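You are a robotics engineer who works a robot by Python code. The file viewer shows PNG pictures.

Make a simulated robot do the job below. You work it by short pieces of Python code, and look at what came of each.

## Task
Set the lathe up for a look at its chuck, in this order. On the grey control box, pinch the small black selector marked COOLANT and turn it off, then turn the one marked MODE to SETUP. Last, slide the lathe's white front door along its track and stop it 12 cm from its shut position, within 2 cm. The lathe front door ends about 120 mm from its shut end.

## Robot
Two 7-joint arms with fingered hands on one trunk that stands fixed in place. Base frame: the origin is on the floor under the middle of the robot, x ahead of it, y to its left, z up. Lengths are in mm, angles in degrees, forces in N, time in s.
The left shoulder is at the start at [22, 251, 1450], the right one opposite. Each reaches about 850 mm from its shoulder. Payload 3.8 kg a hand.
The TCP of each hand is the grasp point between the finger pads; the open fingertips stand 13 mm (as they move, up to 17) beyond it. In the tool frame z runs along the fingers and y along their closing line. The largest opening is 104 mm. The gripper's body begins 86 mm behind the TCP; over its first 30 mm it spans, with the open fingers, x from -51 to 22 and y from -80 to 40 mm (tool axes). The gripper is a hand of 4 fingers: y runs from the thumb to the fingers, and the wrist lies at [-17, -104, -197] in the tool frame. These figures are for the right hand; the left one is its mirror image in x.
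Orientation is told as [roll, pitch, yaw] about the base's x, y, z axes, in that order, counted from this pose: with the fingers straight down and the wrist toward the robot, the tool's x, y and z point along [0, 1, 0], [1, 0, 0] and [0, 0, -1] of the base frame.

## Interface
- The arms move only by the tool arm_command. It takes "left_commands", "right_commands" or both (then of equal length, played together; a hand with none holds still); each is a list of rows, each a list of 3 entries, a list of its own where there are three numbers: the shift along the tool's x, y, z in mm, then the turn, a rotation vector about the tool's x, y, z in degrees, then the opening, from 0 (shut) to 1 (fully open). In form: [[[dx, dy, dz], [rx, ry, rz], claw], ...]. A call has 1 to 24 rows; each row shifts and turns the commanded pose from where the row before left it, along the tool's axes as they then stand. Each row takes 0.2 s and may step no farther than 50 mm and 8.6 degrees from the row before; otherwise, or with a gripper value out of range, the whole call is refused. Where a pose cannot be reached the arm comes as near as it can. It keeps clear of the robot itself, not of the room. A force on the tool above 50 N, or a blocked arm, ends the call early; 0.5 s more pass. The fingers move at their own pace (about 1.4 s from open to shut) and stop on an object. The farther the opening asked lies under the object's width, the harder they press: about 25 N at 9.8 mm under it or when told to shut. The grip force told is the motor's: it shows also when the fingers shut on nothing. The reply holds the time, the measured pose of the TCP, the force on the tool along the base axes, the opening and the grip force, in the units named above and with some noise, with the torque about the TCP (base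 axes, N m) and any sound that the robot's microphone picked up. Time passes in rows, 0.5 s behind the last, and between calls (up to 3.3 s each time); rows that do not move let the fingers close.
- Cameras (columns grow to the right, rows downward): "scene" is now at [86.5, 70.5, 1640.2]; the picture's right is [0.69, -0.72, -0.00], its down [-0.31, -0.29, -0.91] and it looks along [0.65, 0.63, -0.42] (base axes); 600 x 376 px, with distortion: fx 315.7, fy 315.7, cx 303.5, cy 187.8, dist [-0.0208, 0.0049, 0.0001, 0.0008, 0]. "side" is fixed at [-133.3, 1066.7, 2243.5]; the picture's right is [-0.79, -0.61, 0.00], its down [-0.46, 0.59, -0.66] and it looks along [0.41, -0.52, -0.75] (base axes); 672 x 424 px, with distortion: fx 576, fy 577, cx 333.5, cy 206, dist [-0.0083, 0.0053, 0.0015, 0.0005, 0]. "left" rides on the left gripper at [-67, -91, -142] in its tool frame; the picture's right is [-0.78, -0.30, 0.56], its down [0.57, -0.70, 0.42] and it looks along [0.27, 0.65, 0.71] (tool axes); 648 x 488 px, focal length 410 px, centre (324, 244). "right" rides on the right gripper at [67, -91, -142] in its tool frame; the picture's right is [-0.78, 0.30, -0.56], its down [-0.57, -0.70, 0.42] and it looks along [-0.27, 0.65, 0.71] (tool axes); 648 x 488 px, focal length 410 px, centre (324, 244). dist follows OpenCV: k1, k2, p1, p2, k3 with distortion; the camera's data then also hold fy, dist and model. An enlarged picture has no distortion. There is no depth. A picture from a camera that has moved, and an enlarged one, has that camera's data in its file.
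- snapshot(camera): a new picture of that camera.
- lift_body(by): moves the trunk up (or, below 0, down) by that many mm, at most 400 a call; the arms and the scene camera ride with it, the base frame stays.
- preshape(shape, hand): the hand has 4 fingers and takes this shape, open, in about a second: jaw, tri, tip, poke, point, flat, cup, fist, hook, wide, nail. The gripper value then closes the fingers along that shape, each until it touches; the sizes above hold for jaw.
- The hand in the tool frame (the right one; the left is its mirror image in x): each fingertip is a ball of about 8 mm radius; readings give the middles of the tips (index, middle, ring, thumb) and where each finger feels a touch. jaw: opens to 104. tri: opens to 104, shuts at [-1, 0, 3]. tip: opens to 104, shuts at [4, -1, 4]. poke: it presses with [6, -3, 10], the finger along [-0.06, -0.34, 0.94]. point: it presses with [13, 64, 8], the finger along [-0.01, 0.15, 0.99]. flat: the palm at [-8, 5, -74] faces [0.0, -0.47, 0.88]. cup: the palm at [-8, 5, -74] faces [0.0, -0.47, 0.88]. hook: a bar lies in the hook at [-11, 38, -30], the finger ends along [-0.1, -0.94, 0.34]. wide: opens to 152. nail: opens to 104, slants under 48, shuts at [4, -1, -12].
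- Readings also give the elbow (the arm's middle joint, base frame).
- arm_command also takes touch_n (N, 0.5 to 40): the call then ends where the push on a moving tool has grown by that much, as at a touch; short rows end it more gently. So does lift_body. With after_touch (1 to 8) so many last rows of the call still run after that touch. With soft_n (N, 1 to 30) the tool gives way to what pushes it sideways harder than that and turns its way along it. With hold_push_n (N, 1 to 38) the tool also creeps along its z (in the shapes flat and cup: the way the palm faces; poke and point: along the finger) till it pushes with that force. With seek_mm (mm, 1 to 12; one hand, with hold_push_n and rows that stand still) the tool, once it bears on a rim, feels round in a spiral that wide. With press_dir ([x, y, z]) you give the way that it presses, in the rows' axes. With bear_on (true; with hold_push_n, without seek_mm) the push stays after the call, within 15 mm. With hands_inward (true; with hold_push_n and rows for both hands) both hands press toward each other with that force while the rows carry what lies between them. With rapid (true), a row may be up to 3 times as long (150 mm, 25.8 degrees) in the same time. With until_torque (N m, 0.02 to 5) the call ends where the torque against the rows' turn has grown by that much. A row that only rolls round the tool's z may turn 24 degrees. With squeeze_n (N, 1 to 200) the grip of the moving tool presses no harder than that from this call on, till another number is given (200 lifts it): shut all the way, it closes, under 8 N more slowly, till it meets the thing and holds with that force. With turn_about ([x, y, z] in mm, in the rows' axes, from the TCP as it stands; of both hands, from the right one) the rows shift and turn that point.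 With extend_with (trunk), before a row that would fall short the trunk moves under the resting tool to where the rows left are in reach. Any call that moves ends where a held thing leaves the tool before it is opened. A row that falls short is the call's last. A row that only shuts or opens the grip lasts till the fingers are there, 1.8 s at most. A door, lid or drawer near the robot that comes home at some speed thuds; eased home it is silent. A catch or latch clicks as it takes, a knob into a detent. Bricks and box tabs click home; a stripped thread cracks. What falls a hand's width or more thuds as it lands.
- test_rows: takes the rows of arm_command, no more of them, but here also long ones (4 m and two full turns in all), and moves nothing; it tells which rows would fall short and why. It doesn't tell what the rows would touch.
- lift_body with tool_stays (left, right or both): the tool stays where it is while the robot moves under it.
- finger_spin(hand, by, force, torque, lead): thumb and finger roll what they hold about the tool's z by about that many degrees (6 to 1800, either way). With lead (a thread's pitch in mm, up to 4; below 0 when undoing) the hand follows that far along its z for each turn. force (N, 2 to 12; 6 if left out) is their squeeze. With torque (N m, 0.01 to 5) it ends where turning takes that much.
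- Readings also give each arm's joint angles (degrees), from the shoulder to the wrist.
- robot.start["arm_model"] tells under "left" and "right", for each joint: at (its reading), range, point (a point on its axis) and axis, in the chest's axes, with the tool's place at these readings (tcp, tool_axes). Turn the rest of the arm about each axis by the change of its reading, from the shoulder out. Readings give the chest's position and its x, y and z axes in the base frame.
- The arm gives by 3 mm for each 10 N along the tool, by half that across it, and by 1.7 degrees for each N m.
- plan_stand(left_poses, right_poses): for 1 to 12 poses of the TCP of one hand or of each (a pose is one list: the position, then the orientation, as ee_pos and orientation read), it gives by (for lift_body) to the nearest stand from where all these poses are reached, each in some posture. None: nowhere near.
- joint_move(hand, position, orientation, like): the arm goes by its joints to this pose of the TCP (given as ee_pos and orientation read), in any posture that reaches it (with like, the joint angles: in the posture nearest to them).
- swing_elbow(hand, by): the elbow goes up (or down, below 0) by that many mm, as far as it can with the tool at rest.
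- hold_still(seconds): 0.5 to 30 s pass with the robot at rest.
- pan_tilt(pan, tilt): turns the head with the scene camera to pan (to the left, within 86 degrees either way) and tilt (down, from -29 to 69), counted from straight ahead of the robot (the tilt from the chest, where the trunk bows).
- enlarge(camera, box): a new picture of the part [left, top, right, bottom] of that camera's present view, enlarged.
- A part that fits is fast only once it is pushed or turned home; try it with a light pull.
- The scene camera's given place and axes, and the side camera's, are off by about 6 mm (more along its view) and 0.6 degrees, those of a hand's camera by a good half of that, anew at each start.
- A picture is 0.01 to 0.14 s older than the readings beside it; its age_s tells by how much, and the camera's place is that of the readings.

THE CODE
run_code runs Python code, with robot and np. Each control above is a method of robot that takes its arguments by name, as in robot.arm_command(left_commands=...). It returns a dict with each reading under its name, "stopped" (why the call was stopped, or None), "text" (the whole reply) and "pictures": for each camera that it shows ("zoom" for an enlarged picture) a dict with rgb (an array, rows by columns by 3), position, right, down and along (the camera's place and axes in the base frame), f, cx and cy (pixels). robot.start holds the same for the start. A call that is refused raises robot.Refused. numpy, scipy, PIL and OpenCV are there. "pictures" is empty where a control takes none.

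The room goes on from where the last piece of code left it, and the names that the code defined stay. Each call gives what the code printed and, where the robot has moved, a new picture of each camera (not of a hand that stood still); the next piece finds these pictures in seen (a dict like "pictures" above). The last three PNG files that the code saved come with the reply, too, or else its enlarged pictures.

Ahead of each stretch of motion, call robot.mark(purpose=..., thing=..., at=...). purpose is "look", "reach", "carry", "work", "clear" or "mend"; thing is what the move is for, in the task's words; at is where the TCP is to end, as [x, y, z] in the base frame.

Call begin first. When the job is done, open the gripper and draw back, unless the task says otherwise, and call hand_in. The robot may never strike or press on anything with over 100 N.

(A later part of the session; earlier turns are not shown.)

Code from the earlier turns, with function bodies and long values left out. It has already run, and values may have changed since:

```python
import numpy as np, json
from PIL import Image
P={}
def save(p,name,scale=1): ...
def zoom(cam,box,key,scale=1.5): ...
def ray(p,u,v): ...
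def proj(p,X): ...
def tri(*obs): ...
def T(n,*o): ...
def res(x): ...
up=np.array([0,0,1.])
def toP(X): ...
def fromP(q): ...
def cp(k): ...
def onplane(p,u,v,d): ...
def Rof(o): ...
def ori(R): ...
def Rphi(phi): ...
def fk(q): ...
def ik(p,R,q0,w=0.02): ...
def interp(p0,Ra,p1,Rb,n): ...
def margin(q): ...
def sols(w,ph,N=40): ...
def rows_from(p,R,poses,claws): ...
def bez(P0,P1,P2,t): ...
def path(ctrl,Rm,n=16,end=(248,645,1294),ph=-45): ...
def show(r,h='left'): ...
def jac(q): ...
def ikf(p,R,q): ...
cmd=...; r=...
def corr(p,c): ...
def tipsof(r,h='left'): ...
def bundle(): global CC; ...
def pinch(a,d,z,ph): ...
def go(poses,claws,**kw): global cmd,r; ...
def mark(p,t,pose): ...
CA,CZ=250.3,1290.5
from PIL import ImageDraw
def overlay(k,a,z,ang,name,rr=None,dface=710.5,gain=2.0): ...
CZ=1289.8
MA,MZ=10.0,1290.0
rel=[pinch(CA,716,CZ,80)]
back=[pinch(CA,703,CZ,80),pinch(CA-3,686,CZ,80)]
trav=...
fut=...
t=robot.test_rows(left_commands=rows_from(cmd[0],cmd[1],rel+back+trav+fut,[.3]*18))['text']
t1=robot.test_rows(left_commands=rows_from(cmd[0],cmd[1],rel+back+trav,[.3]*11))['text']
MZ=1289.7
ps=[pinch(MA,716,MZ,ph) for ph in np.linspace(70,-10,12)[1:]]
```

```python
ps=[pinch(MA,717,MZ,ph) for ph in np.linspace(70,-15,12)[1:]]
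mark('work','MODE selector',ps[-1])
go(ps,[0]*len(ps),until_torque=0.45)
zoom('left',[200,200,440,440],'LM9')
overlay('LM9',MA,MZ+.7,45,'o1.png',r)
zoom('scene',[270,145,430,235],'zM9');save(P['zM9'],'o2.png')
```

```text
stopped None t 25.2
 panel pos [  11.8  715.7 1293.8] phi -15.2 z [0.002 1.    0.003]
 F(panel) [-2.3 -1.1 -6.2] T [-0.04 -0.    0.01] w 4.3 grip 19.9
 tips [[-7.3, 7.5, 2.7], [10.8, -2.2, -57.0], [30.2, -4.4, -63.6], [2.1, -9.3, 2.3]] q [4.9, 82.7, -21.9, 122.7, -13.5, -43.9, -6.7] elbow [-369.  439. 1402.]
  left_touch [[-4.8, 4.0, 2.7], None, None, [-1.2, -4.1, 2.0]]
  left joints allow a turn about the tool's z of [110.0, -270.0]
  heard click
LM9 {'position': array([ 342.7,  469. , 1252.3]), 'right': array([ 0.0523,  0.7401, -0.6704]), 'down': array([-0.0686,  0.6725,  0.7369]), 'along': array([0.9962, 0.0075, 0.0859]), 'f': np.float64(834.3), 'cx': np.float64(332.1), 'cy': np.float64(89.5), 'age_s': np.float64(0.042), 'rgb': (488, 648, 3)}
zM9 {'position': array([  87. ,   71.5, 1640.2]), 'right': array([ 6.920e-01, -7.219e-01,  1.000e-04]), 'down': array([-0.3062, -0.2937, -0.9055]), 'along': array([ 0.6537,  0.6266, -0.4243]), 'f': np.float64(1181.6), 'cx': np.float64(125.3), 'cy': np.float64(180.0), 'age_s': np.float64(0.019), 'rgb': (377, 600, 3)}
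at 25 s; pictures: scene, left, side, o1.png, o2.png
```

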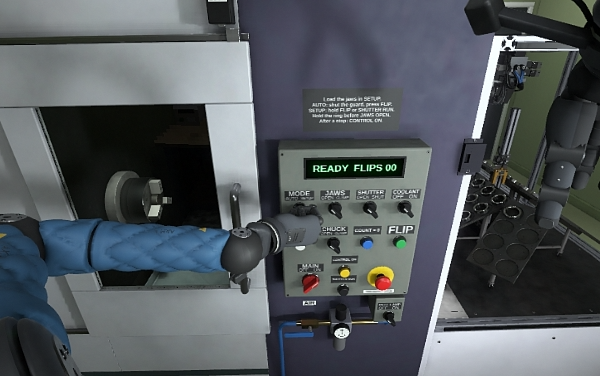

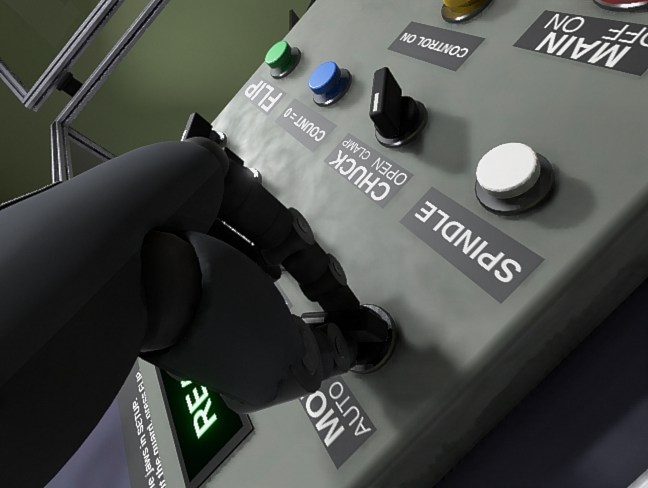

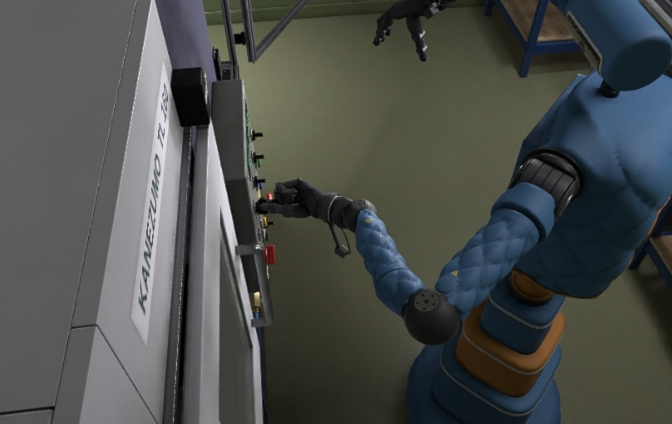

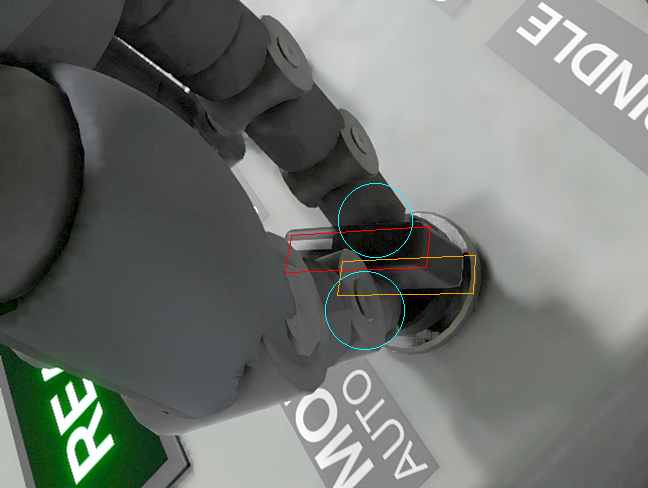

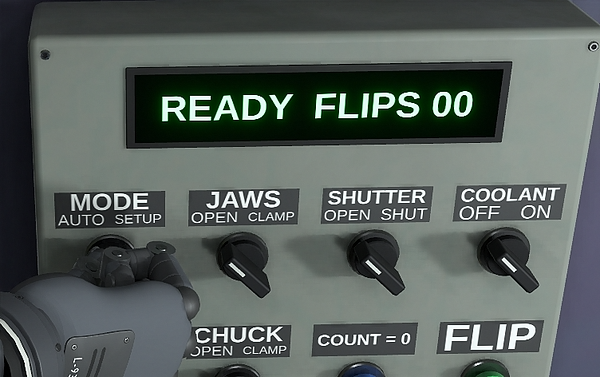

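```python
zoom('scene',[190,0,270,60],'zLock')
zoom('side',[150,50,260,180],'SLock')
zoom('scene',[0,0,280,130],'zTop0')
P['sc_shut']=robot.snapshot(camera='scene')['pictures']['scene']
P['sd_shut']=robot.snapshot(camera='side')['pictures']['side']
HA,HD=-137,732.5
rel=[pinch(MA,717,MZ,-15)]
back=[pinch(MA,704,MZ,-15),pinch(MA-2,687,MZ-1,-15)]
for HZ in (1250,1200,1150):
    trav=[(fromP((a,d,MZ+(HZ-MZ)*s)),Rphi(ph)) for a,d,s,ph in [(-8,674,.1,-13),(-42,668,.35,-10),(-80,667,.62,-6),(-113,670,.85,-3),(-132,676,.97,-1),(HA,682,1,0)]]
    fut=[(fromP((HA,736,HZ)),Rphi(0)),(fromP((HA-60,736,HZ)),Rphi(0)),(fromP((HA-120,736,HZ)),Rphi(0)),(fromP((HA-120,650,HZ)),Rphi(0))]
    print(robot.test_rows(left_commands=rows_from(cmd[0],cmd[1],rel+back+trav+fut,[.3]*13))['text'].split('\n')[0])
    q=np.array(r['left_joint angles'])
    for pp,RR in rel+back+trav+fut:
        q=ikf(pp,RR,q)
        print('   ',np.round(toP(pp)),np.round(q),np.round(toP(fk(q)[2][3])))
save(P['zLock'],'o1.png');save(P['SLock'],'o2.png');save(P['zTop0'],'o3.png')
```

```text
zLock {'position': array([  87. ,   71.5, 1640.2]), 'right': array([ 6.920e-01, -7.219e-01,  1.000e-04]), 'down': array([-0.3062, -0.2937, -0.9055]), 'along': array([ 0.6537,  0.6266, -0.4243]), 'f': np.float64(1937.5), 'cx': np.float64(755.3), 'cy': np.float64(1163.9), 'age_s': np.float64(0.019), 'rgb': (377, 600, 3)}
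SLock {'position': array([-133.3, 1066.7, 2243.5]), 'right': array([-0.7894, -0.6139,  0.    ]), 'down': array([-0.4591,  0.5903, -0.6639]), 'along': array([ 0.4076, -0.5241, -0.7478]), 'f': np.float64(1868.1), 'cx': np.float64(753.6), 'cy': np.float64(506.7), 'age_s': np.float64(0.108), 'rgb': (422, 672, 3)}
zTop0 {'position': array([  87. ,   71.5, 1640.2]), 'right': array([ 6.920e-01, -7.219e-01,  1.000e-04]), 'down': array([-0.3062, -0.2937, -0.9055]), 'along': array([ 0.6537,  0.6266, -0.4243]), 'f': np.float64(660.5), 'cx': np.float64(649.1), 'cy': np.float64(410.5), 'age_s': np.float64(0.019), 'rgb': (377, 600, 3)}
every row is in reach
    [  12.  717. 1293.] [  5.  82. -22. 121. -14. -43.  -7.] [-366.  438. 1397.]
    [  12.  704. 1293.] [  4.  83. -22. 124. -15. -45.  -5.] [-368.  437. 1403.]
    [  10.  687. 1292.] [  1.  85. -22. 127. -17. -48.  -2.] [-371.  437. 1413.]
    [  -8.  674. 1286.] [ -7.  94. -22. 130. -26. -52.  15.] [-372.  439. 1456.]
    [ -42.  668. 1276.] [-10. 105. -31. 131. -40. -58.  37.] [-361.  440. 1512.]
    [ -80.  667. 1265.] [ -8. 108. -43. 129. -51. -63.  52.] [-362.  435. 1529.]
    [-113.  670. 1256.] [ -7. 110. -50. 126. -59. -67.  62.] [-363.  432. 1536.]
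    [-132.  676. 1251.] [ -7. 110. -54. 123. -63. -69.  68.] [-364.  431. 1536.]
    [-137.  682. 1250.] [ -7. 110. -54. 122. -64. -69.  71.] [-364.  431. 1534.]
    [-137.  736. 1250.] [ -7. 106. -48. 111. -65. -60.  75.] [-367.  434. 1516.]
    [-197.  736. 1250.] [ -8. 111. -57. 107. -71. -67.  88.] [-363.  430. 1538.]
    [-257.  736. 1250.] [ -9. 112. -66. 101. -76. -74.  98.] [-363.  428. 1544.]
    [-257.  650. 1250.] [ -9. 116. -76. 117. -76. -87.  88.] [-359.  423. 1564.]
every row is in reach
    [  12.  717. 1293.] [  5.  82. -22. 121. -14. -43.  -7.] [-366.  438. 1397.]
    [  12.  704. 1293.] [  4.  83. -22. 124. -15. -45.  -5.] [-368.  437. 1403.]
    [  10.  687. 1292.] [  1.  85. -22. 127. -17. -48.  -2.] [-371.  437. 1413.]
    [  -8.  674. 1281.] [ -7.  92. -22. 130. -27. -52.  14.] [-373.  438. 1450.]
    [ -42.  668. 1258.] [-12. 101. -30. 129. -42. -58.  35.] [-365.  441. 1489.]
    [ -80.  667. 1234.] [-12. 102. -40. 126. -54. -63.  50.] [-366.  440. 1495.]
    [-113.  670. 1213.] [-13. 102. -46. 121. -62. -67.  60.] [-368.  439. 1491.]
    [-132.  676. 1203.] [-14. 101. -48. 117. -66. -69.  66.] [-370.  438. 1485.]
    [-137.  682. 1200.] [-14. 101. -48. 115. -67. -69.  69.] [-371.  438. 1482.]
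    [-137.  736. 1200.] [-13.  97. -43. 105. -70. -59.  74.] [-374.  437. 1464.]
    [-197.  736. 1200.] [-16. 102. -50. 101. -73. -68.  86.] [-368.  439. 1490.]
    [-257.  736. 1200.] [-19. 104. -57.  95. -76. -75.  96.] [-366.  439. 1498.]
    [-257.  650. 1200.] [-20. 108. -67. 110. -75. -89.  86.] [-361.  440. 1515.]
every row is in reach
    [  12.  717. 1293.] [  5.  82. -22. 121. -14. -43.  -7.] [-366.  438. 1397.]
    [  12.  704. 1293.] [  4.  83. -22. 124. -15. -45.  -5.] [-368.  437. 1403.]
    [  10.  687. 1292.] [  1.  85. -22. 127. -17. -48.  -2.] [-371.  437. 1413.]
    [  -8.  674. 1276.] [ -7.  91. -22. 129. -28. -51.  14.] [-373.  438. 1443.]
    [ -42.  668. 1241.] [-14.  97. -29. 127. -44. -57.  33.] [-370.  440. 1466.]
    [ -80.  667. 1203.] [-16.  96. -37. 121. -57. -62.  48.] [-373.  438. 1458.]
    [-113.  670. 1171.] [-18.  93. -41. 115. -67. -65.  58.] [-378.  434. 1442.]
    [-132.  676. 1154.] [-20.  91. -42. 110. -71. -66.  65.] [-381.  430. 1430.]
    [-137.  682. 1150.] [-19.  90. -42. 107. -73. -66.  67.] [-382.  428. 1424.]
    [-137.  736. 1150.] [-15.  86. -38.  97. -77. -55.  73.] [-382.  425. 1405.]
    [-197.  736. 1150.] [-22.  92. -42.  93. -79. -64.  84.] [-380.  431. 1434.]
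    [-257.  736. 1150.] [-26.  95. -47.  87. -81. -72.  94.] [-378.  433. 1446.]
    [-257.  650. 1150.] [-32.  99. -54. 103. -77. -88.  85.] [-371.  439. 1465.]
at 25 s; pictures: scene, side, o1.png, o2.png, o3.png
```

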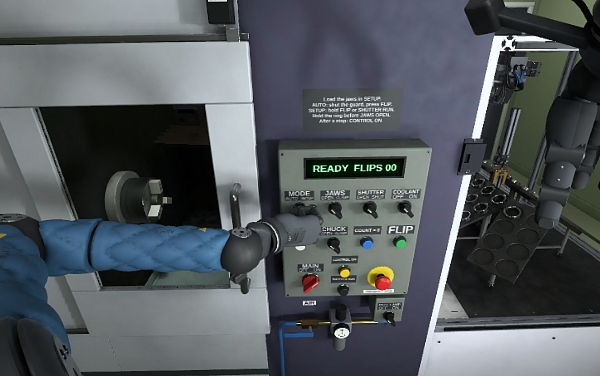

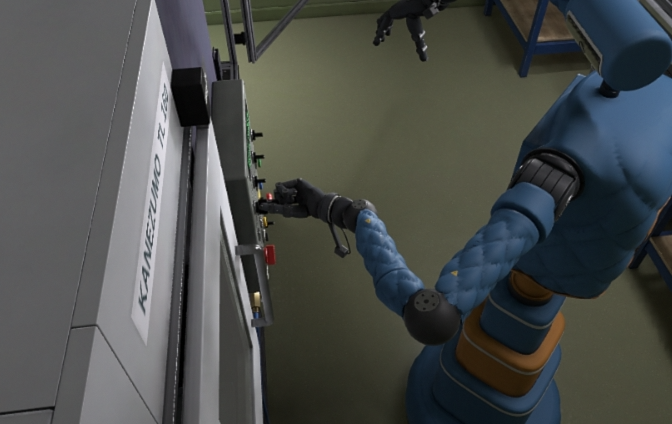

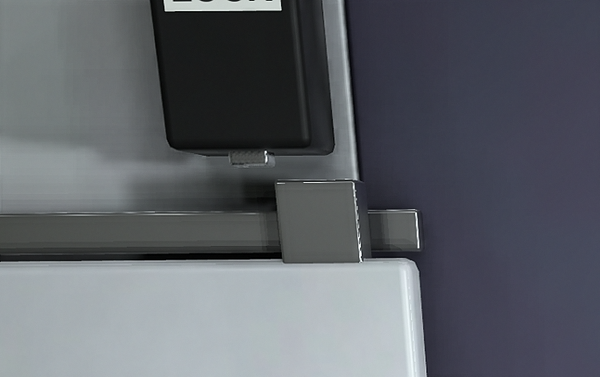

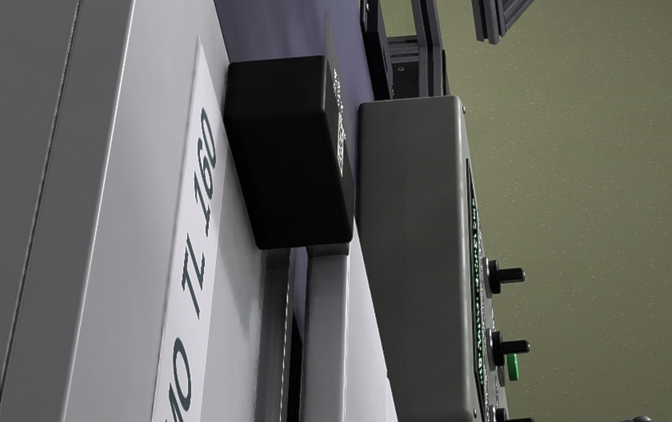

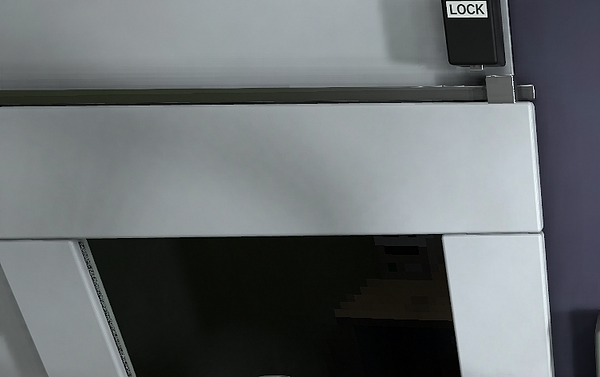

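```python
HZ=1190
trav=[(fromP((a,d,MZ+(HZ-MZ)*s)),Rphi(ph)) for a,d,s,ph in [(-8,674,.1,-13),(-42,668,.35,-10),(-80,667,.62,-6),(-113,670,.85,-3),(-132,676,.97,-1),(HA,682,1,0)]]
t=robot.test_rows(left_commands=rows_from(cmd[0],cmd[1],rel+back+trav,[.3]*9))['text'];print(t)
if 'every row' in t:
    mark('clear','MODE selector',back[-1])
    go(rel+back,[.3]*3)
    mark('reach','lathe front door handle',trav[-1])
    go(trav,[.4,.5,.6,.7,.8,.85])
    r=robot.preshape(shape='jaw',hand='left');show(r)
    zoom('scene',[270,145,430,235],'zM10')
    zoom('side',[215,200,375,345],'SH10')
```

```text
every row is in reach
left fingertips at the last pose, as now bent (base frame): [[396.0, 572.0, 1185.0], [347.0, 537.0, 1202.0], [340.0, 533.0, 1221.0], [384.0, 583.0, 1194.0]]
stopped None t 28.1
 panel pos [  10.4  686.2 1294.6] phi -15.2 z [0.003 1.    0.002]
 F(panel) [ 0.3 -0.4  0.7] T [0.03 0.03 0.01] w 33.4 grip 0.1
 tips [[-9.3, 23.2, 4.2], [11.1, -3.2, -46.3], [30.7, -6.5, -53.7], [-0.3, -25.1, 3.1]] q [1.2, 86.3, -21.8, 128.6, -16.3, -49.1, -1.8] elbow [-371.  437. 1417.]
  left joints allow a turn about the tool's z of [100.0, -260.0]
stopped None t 29.8
 panel pos [-136.7  681.7 1192.5] phi -0.1 z [ 0.003  1.    -0.002]
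 F(panel) [-0.2  0.1 -0.2] T [-0.05  0.01  0.  ] w 86.2 grip 0.0
 tips [[-10.4, 50.1, 4.6], [11.1, -3.2, -46.3], [30.7, -6.5, -53.7], [-0.3, -53.1, 2.3]] q [-11.2, 99.2, -51.2, 114.9, -68.4, -68.7, 67.7] elbow [-376.  435. 1473.]
  left joints allow a turn about the tool's z of [140.0, -260.0]
stopped None t 30.7
 panel pos [-136.2  681.5 1192.3] phi -0.1 z [ 0.003  1.    -0.002]
 F(panel) [-0.7 -0.9  0.5] T [-0.01  0.01 -0.02] w 99.0 grip 0.0
 tips [[-12.2, 58.8, 3.4], [11.2, 51.6, 4.0], [33.8, 50.6, 2.4], [-0.1, -59.4, 1.0]] q [-11.1, 99.2, -51.1, 114.8, -68.2, -68.6, 67.7] elbow [-376.  435. 1473.]
zM10 {'position': array([  86.5,   70.5, 1640.3]), 'right': array([ 6.920e-01, -7.219e-01, -1.000e-04]), 'down': array([-0.306 , -0.2931, -0.9058]), 'along': array([ 0.6539,  0.6268, -0.4237]), 'f': np.float64(1181.6), 'cx': np.float64(125.3), 'cy': np.float64(180.0), 'age_s': np.float64(0.027), 'rgb': (377, 600, 3)}
SH10 {'position': array([-133.3, 1066.7, 2243.5]), 'right': array([-0.7894, -0.6139,  0.    ]), 'down': array([-0.4591,  0.5903, -0.6639]), 'along': array([ 0.4076, -0.5241, -0.7478]), 'f': np.float64(1680.8), 'cx': np.float64(448.3), 'cy': np.float64(17.4), 'age_s': np.float64(0.083), 'rgb': (422, 672, 3)}
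at 31 s; pictures: scene, left, side, 142_zoom.png, 143_zoom.png
```

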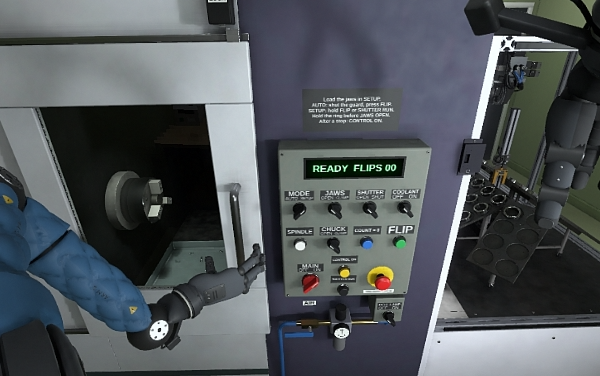

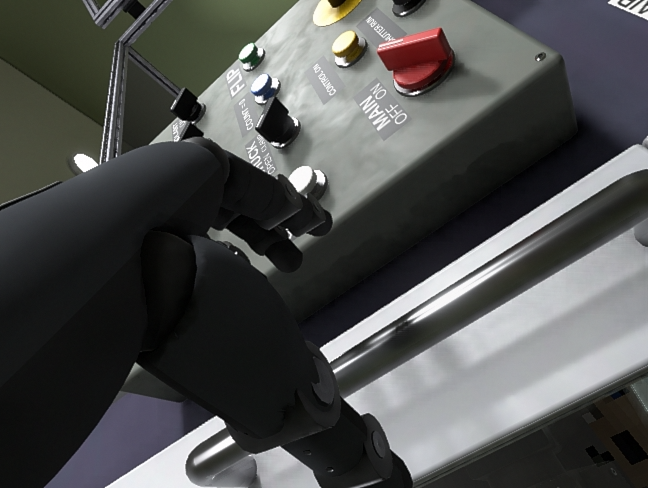

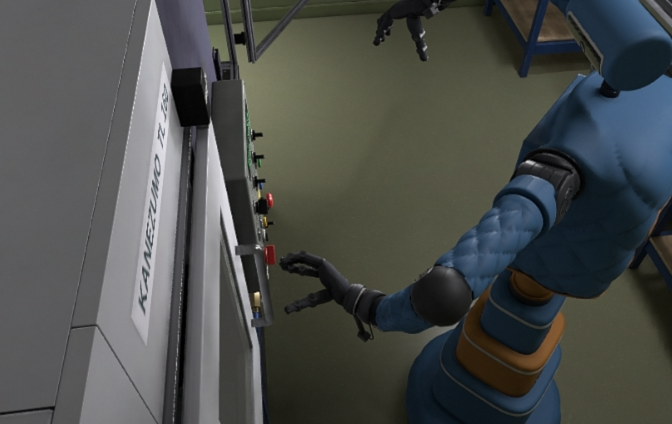

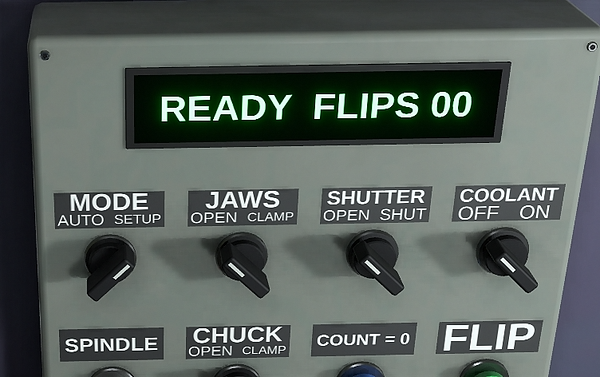

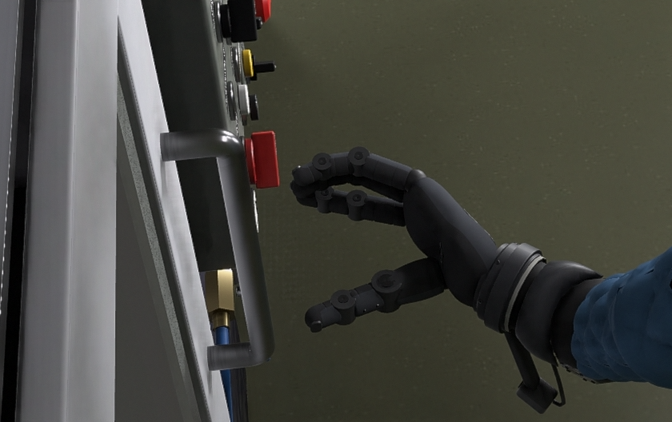

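```python
P['LH10']=seen['left']
zoom('scene',[190,170,290,310],'zH10')
def bar(k,a,d,name,rad=10):
    p=cp(k);im=Image.fromarray(np.clip(255*(P[k]['rgb']/255.)**(1/1.5),0,255).astype(np.uint8));dr=ImageDraw.Draw(im)
    c=fromP((a,d,1190));v=c-p['position'];v[2]=0;v/=np.linalg.norm(v);s=np.cross(v,up)
    for sg in(-1,0,1):
        dr.line([tuple(proj(p,fromP((a,d,z))+sg*rad*s)) for z in np.linspace(1052,1330,10)],fill=(255,0,0) if sg else (0,255,0))
    im.save(name)
bar('LH10',HA,HD,'o1.png');bar('zH10',HA,HD,'o2.png');bar('SH10',HA,HD,'o3.png')
```

```text
zH10 {'position': array([  86.5,   70.5, 1640.3]), 'right': array([ 6.920e-01, -7.219e-01, -1.000e-04]), 'down': array([-0.306 , -0.2931, -0.9058]), 'along': array([ 0.6539,  0.6268, -0.4237]), 'f': np.float64(844.5), 'cx': np.float64(470.7), 'cy': np.float64(47.7), 'age_s': np.float64(0.027), 'rgb': (377, 600, 3)}
at 31 s; pictures: o1.png, o2.png, o3.png
```

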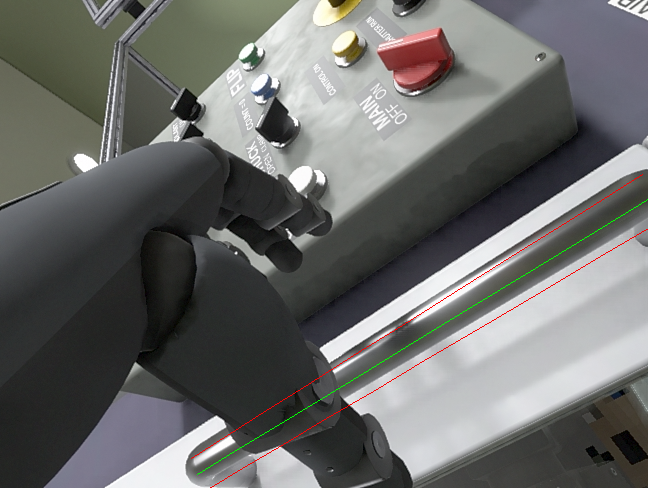

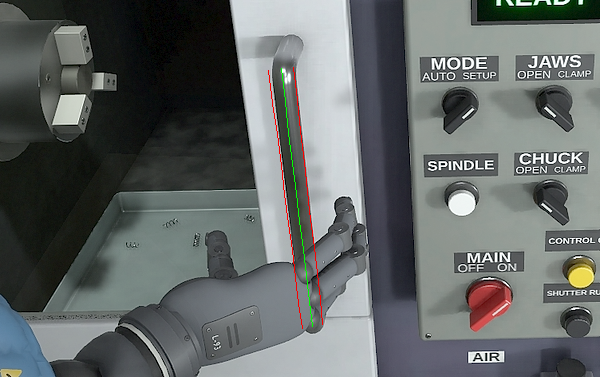

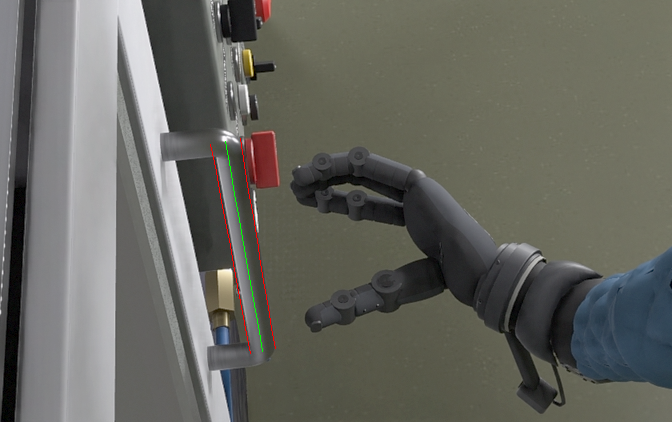

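```python
HA=-134.5
ps=[(fromP((HA,d,HZ)),Rphi(0)) for d in (700,717,729,736,737,737)]
mark('reach','lathe front door handle',ps[-1])
go(ps,[.85,.72,.6,.5,.4,0],squeeze_n=40)
zoom('scene',[190,0,270,60],'zLock11')
```

```text
stopped None t 34.4
 panel pos [-133.4  738.5 1192.2] phi -0.2 z [ 0.001  1.    -0.003]
 F(panel) [ 0.5  5.8 -0.5] T [-0.04  0.02  0.  ] w 7.7 grip 25.1
 tips [[-7.8, 9.6, 4.1], [10.9, 10.7, 3.5], [30.7, 13.2, 0.6], [-0.3, -13.4, 1.6]] q [-8.4, 95.6, -46.0, 104.7, -70.1, -58.2, 72.2] elbow [-378.  436. 1457.]
  left_touch [[-7.2, 7.9, -1.7], [11.0, 6.7, -0.1], [30.1, 8.4, -3.4], [-0.3, -10.2, -2.7]]
  left joints allow a turn about the tool's z of [140.0, -360.0]
zLock11 {'position': array([  88.1,   71.7, 1640.1]), 'right': array([ 6.920e-01, -7.219e-01, -3.000e-04]), 'down': array([-0.3069, -0.2938, -0.9053]), 'along': array([ 0.6535,  0.6265, -0.4248]), 'f': np.float64(1937.5), 'cx': np.float64(755.3), 'cy': np.float64(1163.9), 'age_s': np.float64(0.033), 'rgb': (377, 600, 3)}
at 34 s; pictures: scene, left, side, 147_zoom.png
```

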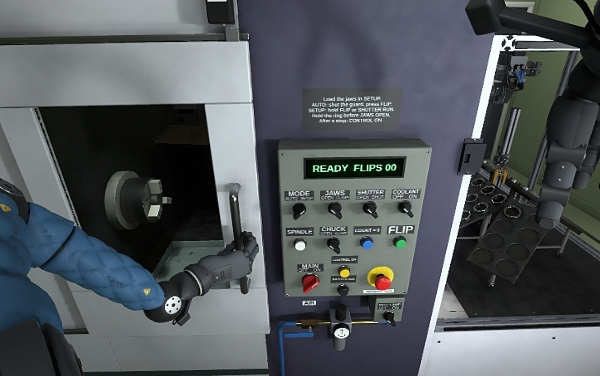

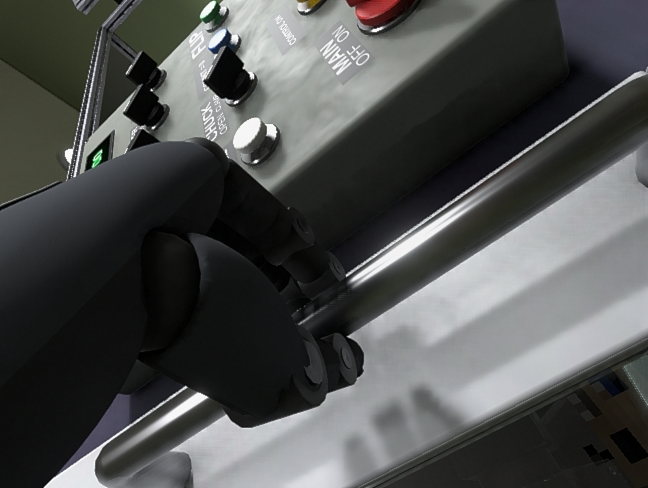

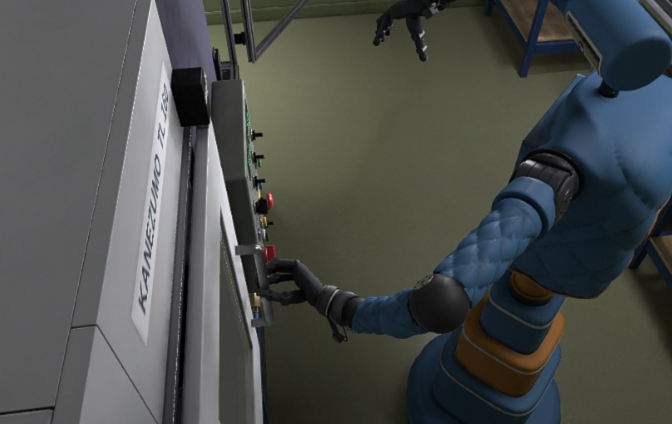

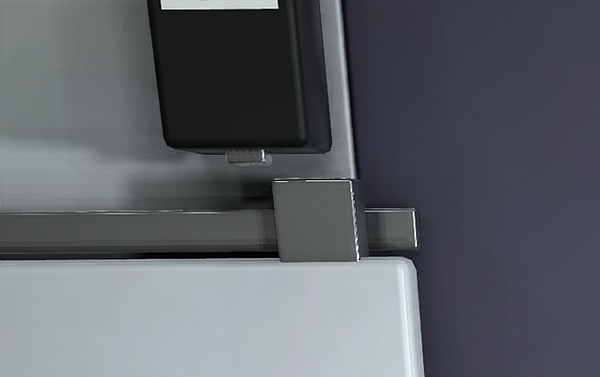

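```python
ps=[(fromP((HA-s,738,HZ)),Rphi(0)) for s in (4,12,24,38,52,66,80,94,106,114,120)]
mark('work','lathe front door',ps[-1])
go(ps,[0]*len(ps),touch_n=35)
zoom('scene',[0,0,280,130],'zTop12')
```

```text
stopped None t 39.7
 panel pos [-252.7  740.7 1192.7] phi 0.0 z [ 0.001  1.    -0.   ]
 F(panel) [ 6.5 11.3  0.2] T [0.02 0.02 0.1 ] w 7.2 grip 25.2
 tips [[-7.2, 9.3, 4.1], [11.0, 8.8, 3.3], [30.7, 13.2, 0.6], [0.2, -9.6, 0.6]] q [-13.7, 103.0, -60.0, 94.7, -77.5, -73.6, 94.4] elbow [-374.  432. 1493.]
  left_touch [[-8.1, 9.9, -5.8], [11.1, 6.0, -1.6], [30.3, 8.7, -4.4], [0.9, -6.8, -6.7]]
  left joints allow a turn about the tool's z of [160.0, -360.0]
zTop12 {'position': array([  89.6,   72.3, 1640. ]), 'right': array([ 6.920e-01, -7.219e-01, -6.000e-04]), 'down': array([-0.3077, -0.2941, -0.9049]), 'along': array([ 0.6531,  0.6263, -0.4257]), 'f': np.float64(660.5), 'cx': np.float64(649.1), 'cy': np.float64(410.5), 'age_s': np.float64(0.047), 'rgb': (377, 600, 3)}
at 40 s; pictures: scene, left, side, 150_zoom.png
```

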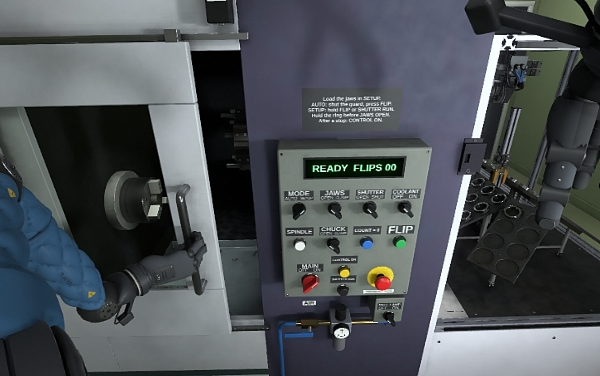

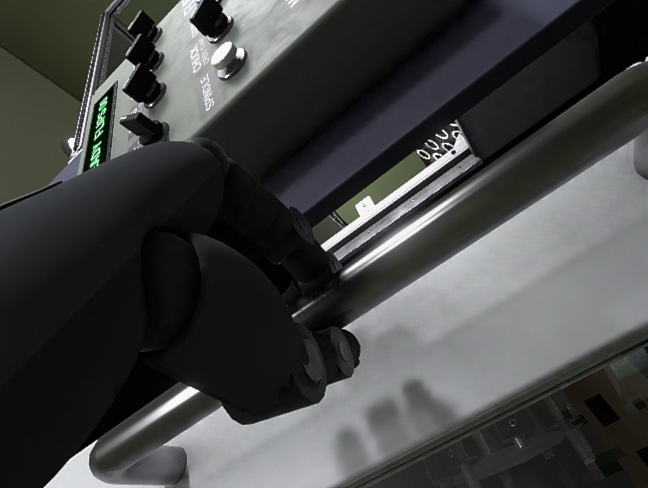

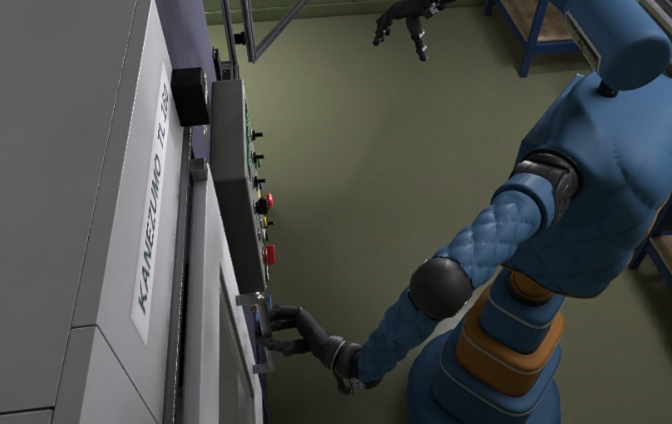

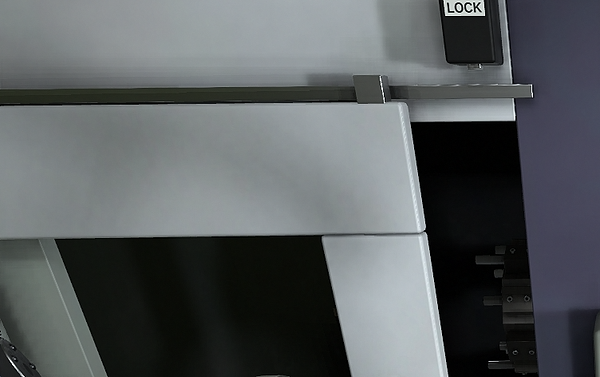

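```python
for nm,a,b in [('win corner',(442,235),(322,236)),('seam edge',(543,232),(426,232)),('tab',(486,76),(353,75))]:
    A=onplane(cp('zTop0'),*a,777);Bq=onplane(cp('zTop12'),*b,777);print(nm,np.round(A,1),np.round(Bq,1),round(A[0]-Bq[0],1))
zoom('scene',[180,270,310,370],'zB12')
```

```text
win corner [-182.7  777.  1521.5] [-298.7  777.  1521.9] 115.9
seam edge [ -82.6  777.  1522.8] [-196.1  777.  1524. ] 113.5
tab [-122.6  777.  1661.4] [-239.4  777.  1662.7] 116.7
zB12 {'position': array([  89.6,   72.3, 1640. ]), 'right': array([ 6.920e-01, -7.219e-01, -6.000e-04]), 'down': array([-0.3077, -0.2941, -0.9049]), 'along': array([ 0.6531,  0.6263, -0.4257]), 'f': np.float64(1170.1), 'cx': np.float64(519.2), 'cy': np.float64(-305.2), 'age_s': np.float64(0.047), 'rgb': (377, 600, 3)}
at 40 s; pictures: 152_zoom.png
```

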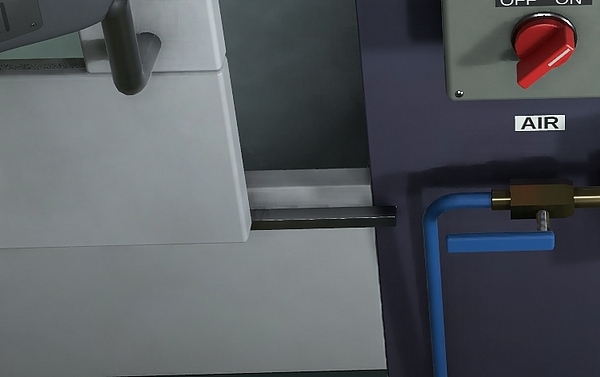

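```python
A=onplane(cp('zB'),394,236,778.5);Bq=onplane(cp('zB12'),249,241,778.5);print(A,Bq,A[0]-Bq[0])
a0=HA-119
ps=[(fromP((a0,d,HZ)),Rphi(0)) for d in (738,726,702,672,645,630)]
ps[0]=cmd
t=robot.test_rows(left_commands=rows_from(cmd[0],cmd[1],ps,[.6]*6))['text'];print(t)
if 'every row' in t:
    mark('clear','lathe front door',ps[-1])
    go(ps,[.55,.62,.7,.8,.9,1])
    zoom('scene',[0,0,280,130],'zTop13')
    zoom('scene',[180,270,310,370],'zB13')
    zoom('scene',[270,130,440,340],'zAll13')
```

```text
[-87.88956878 778.5        842.31750789] [-203.86357937  778.5         841.0944389 ] 115.97401059437762
every row is in reach
left fingertips at the last pose, as now bent (base frame): [[279.0, 618.0, 1183.0], [278.0, 617.0, 1202.0], [279.0, 612.0, 1222.0], [263.0, 629.0, 1191.0]]
stopped None t 44.8
 panel pos [-253.   629.1 1191.1] phi 0.1 z [ 0.001  1.    -0.   ]
 F(panel) [0.6 0.4 0. ] T [ 0.   -0.01  0.  ] w 103.9 grip 0.0
 tips [[-12.2, 56.8, 2.9], [10.3, 58.9, 4.1], [35.5, 59.0, 1.2], [-0.4, -59.8, 0.3]] q [-16.1, 106.4, -71.6, 113.5, -77.3, -90.6, 82.1] elbow [-370.  434. 1509.]
  left joints allow a turn about the tool's z of [150.0, -60.0]
zTop13 {'position': array([  86.2,   70.7, 1640.3]), 'right': array([ 6.920e-01, -7.219e-01,  1.000e-04]), 'down': array([-0.3058, -0.2932, -0.9058]), 'along': array([ 0.6539,  0.6268, -0.4237]), 'f': np.float64(660.5), 'cx': np.float64(649.1), 'cy': np.float64(410.5), 'age_s': np.float64(0.031), 'rgb': (377, 600, 3)}
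zB13 {'position': array([  86.2,   70.7, 1640.3]), 'right': array([ 6.920e-01, -7.219e-01,  1.000e-04]), 'down': array([-0.3058, -0.2932, -0.9058]), 'along': array([ 0.6539,  0.6268, -0.4237]), 'f': np.float64(1170.1), 'cx': np.float64(519.2), 'cy': np.float64(-305.2), 'age_s': np.float64(0.031), 'rgb': (377, 600, 3)}
zAll13 {'position': array([  86.2,   70.7, 1640.3]), 'right': array([ 6.920e-01, -7.219e-01,  1.000e-04]), 'down': array([-0.3058, -0.2932, -0.9058]), 'along': array([ 0.6539,  0.6268, -0.4237]), 'f': np.float64(562.5), 'cx': np.float64(207.6), 'cy': np.float64(103.3), 'age_s': np.float64(0.031), 'rgb': (377, 600, 3)}
at 45 s; pictures: scene, left, side, 155_zoom.png, 156_zoom.png, 157_zoom.png
```

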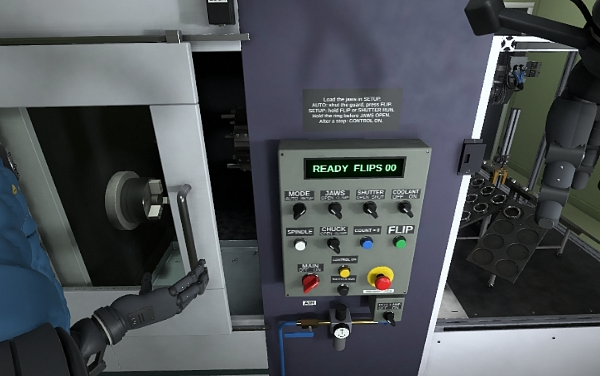

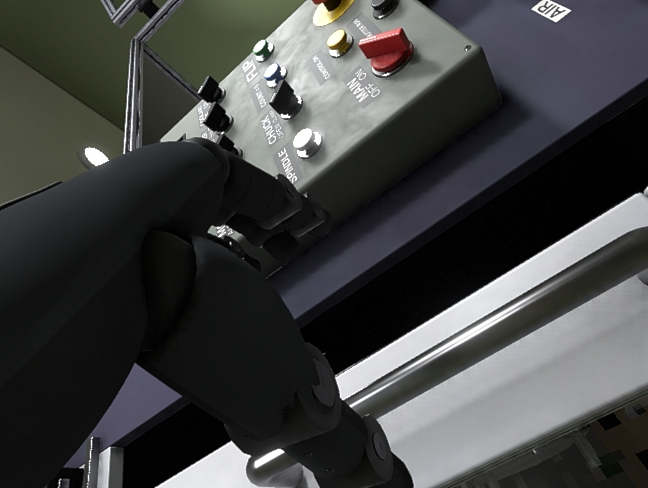

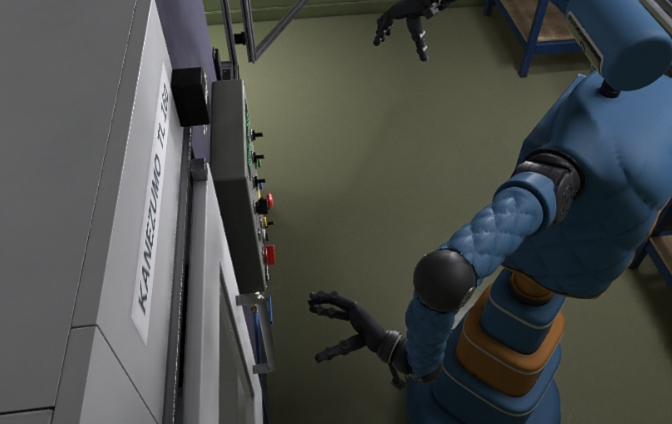

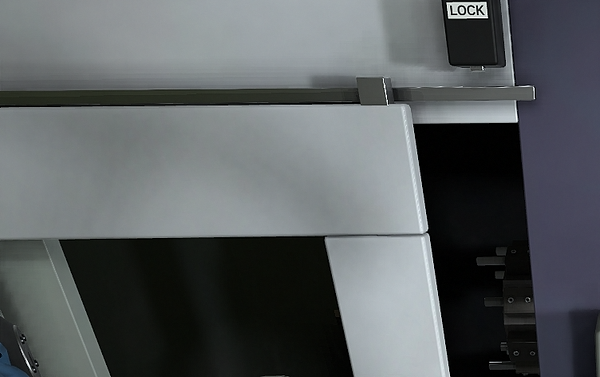

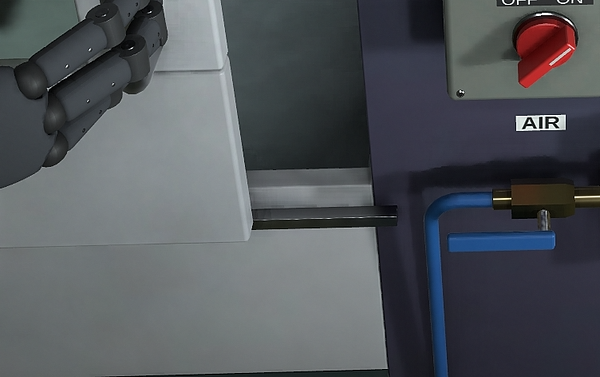

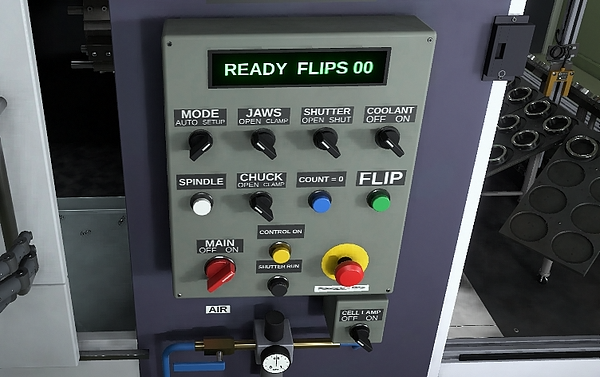

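```python
for k0,a,k1,b,d in [('zTop0',(442,235),'zTop13',(325,237),777),('zTop0',(486,76),'zTop13',(356,78),777),('zB',(394,236),'zB13',(251,240),778.5)]:
    print(round(onplane(cp(k0),*a,d)[0]-onplane(cp(k1),*b,d)[0],1))
```

```text
116.0
117.2
115.6
at 45 s; pictures: none, as the robot has not moved
```

Request:
hand_in()

```text
Handed in.
```

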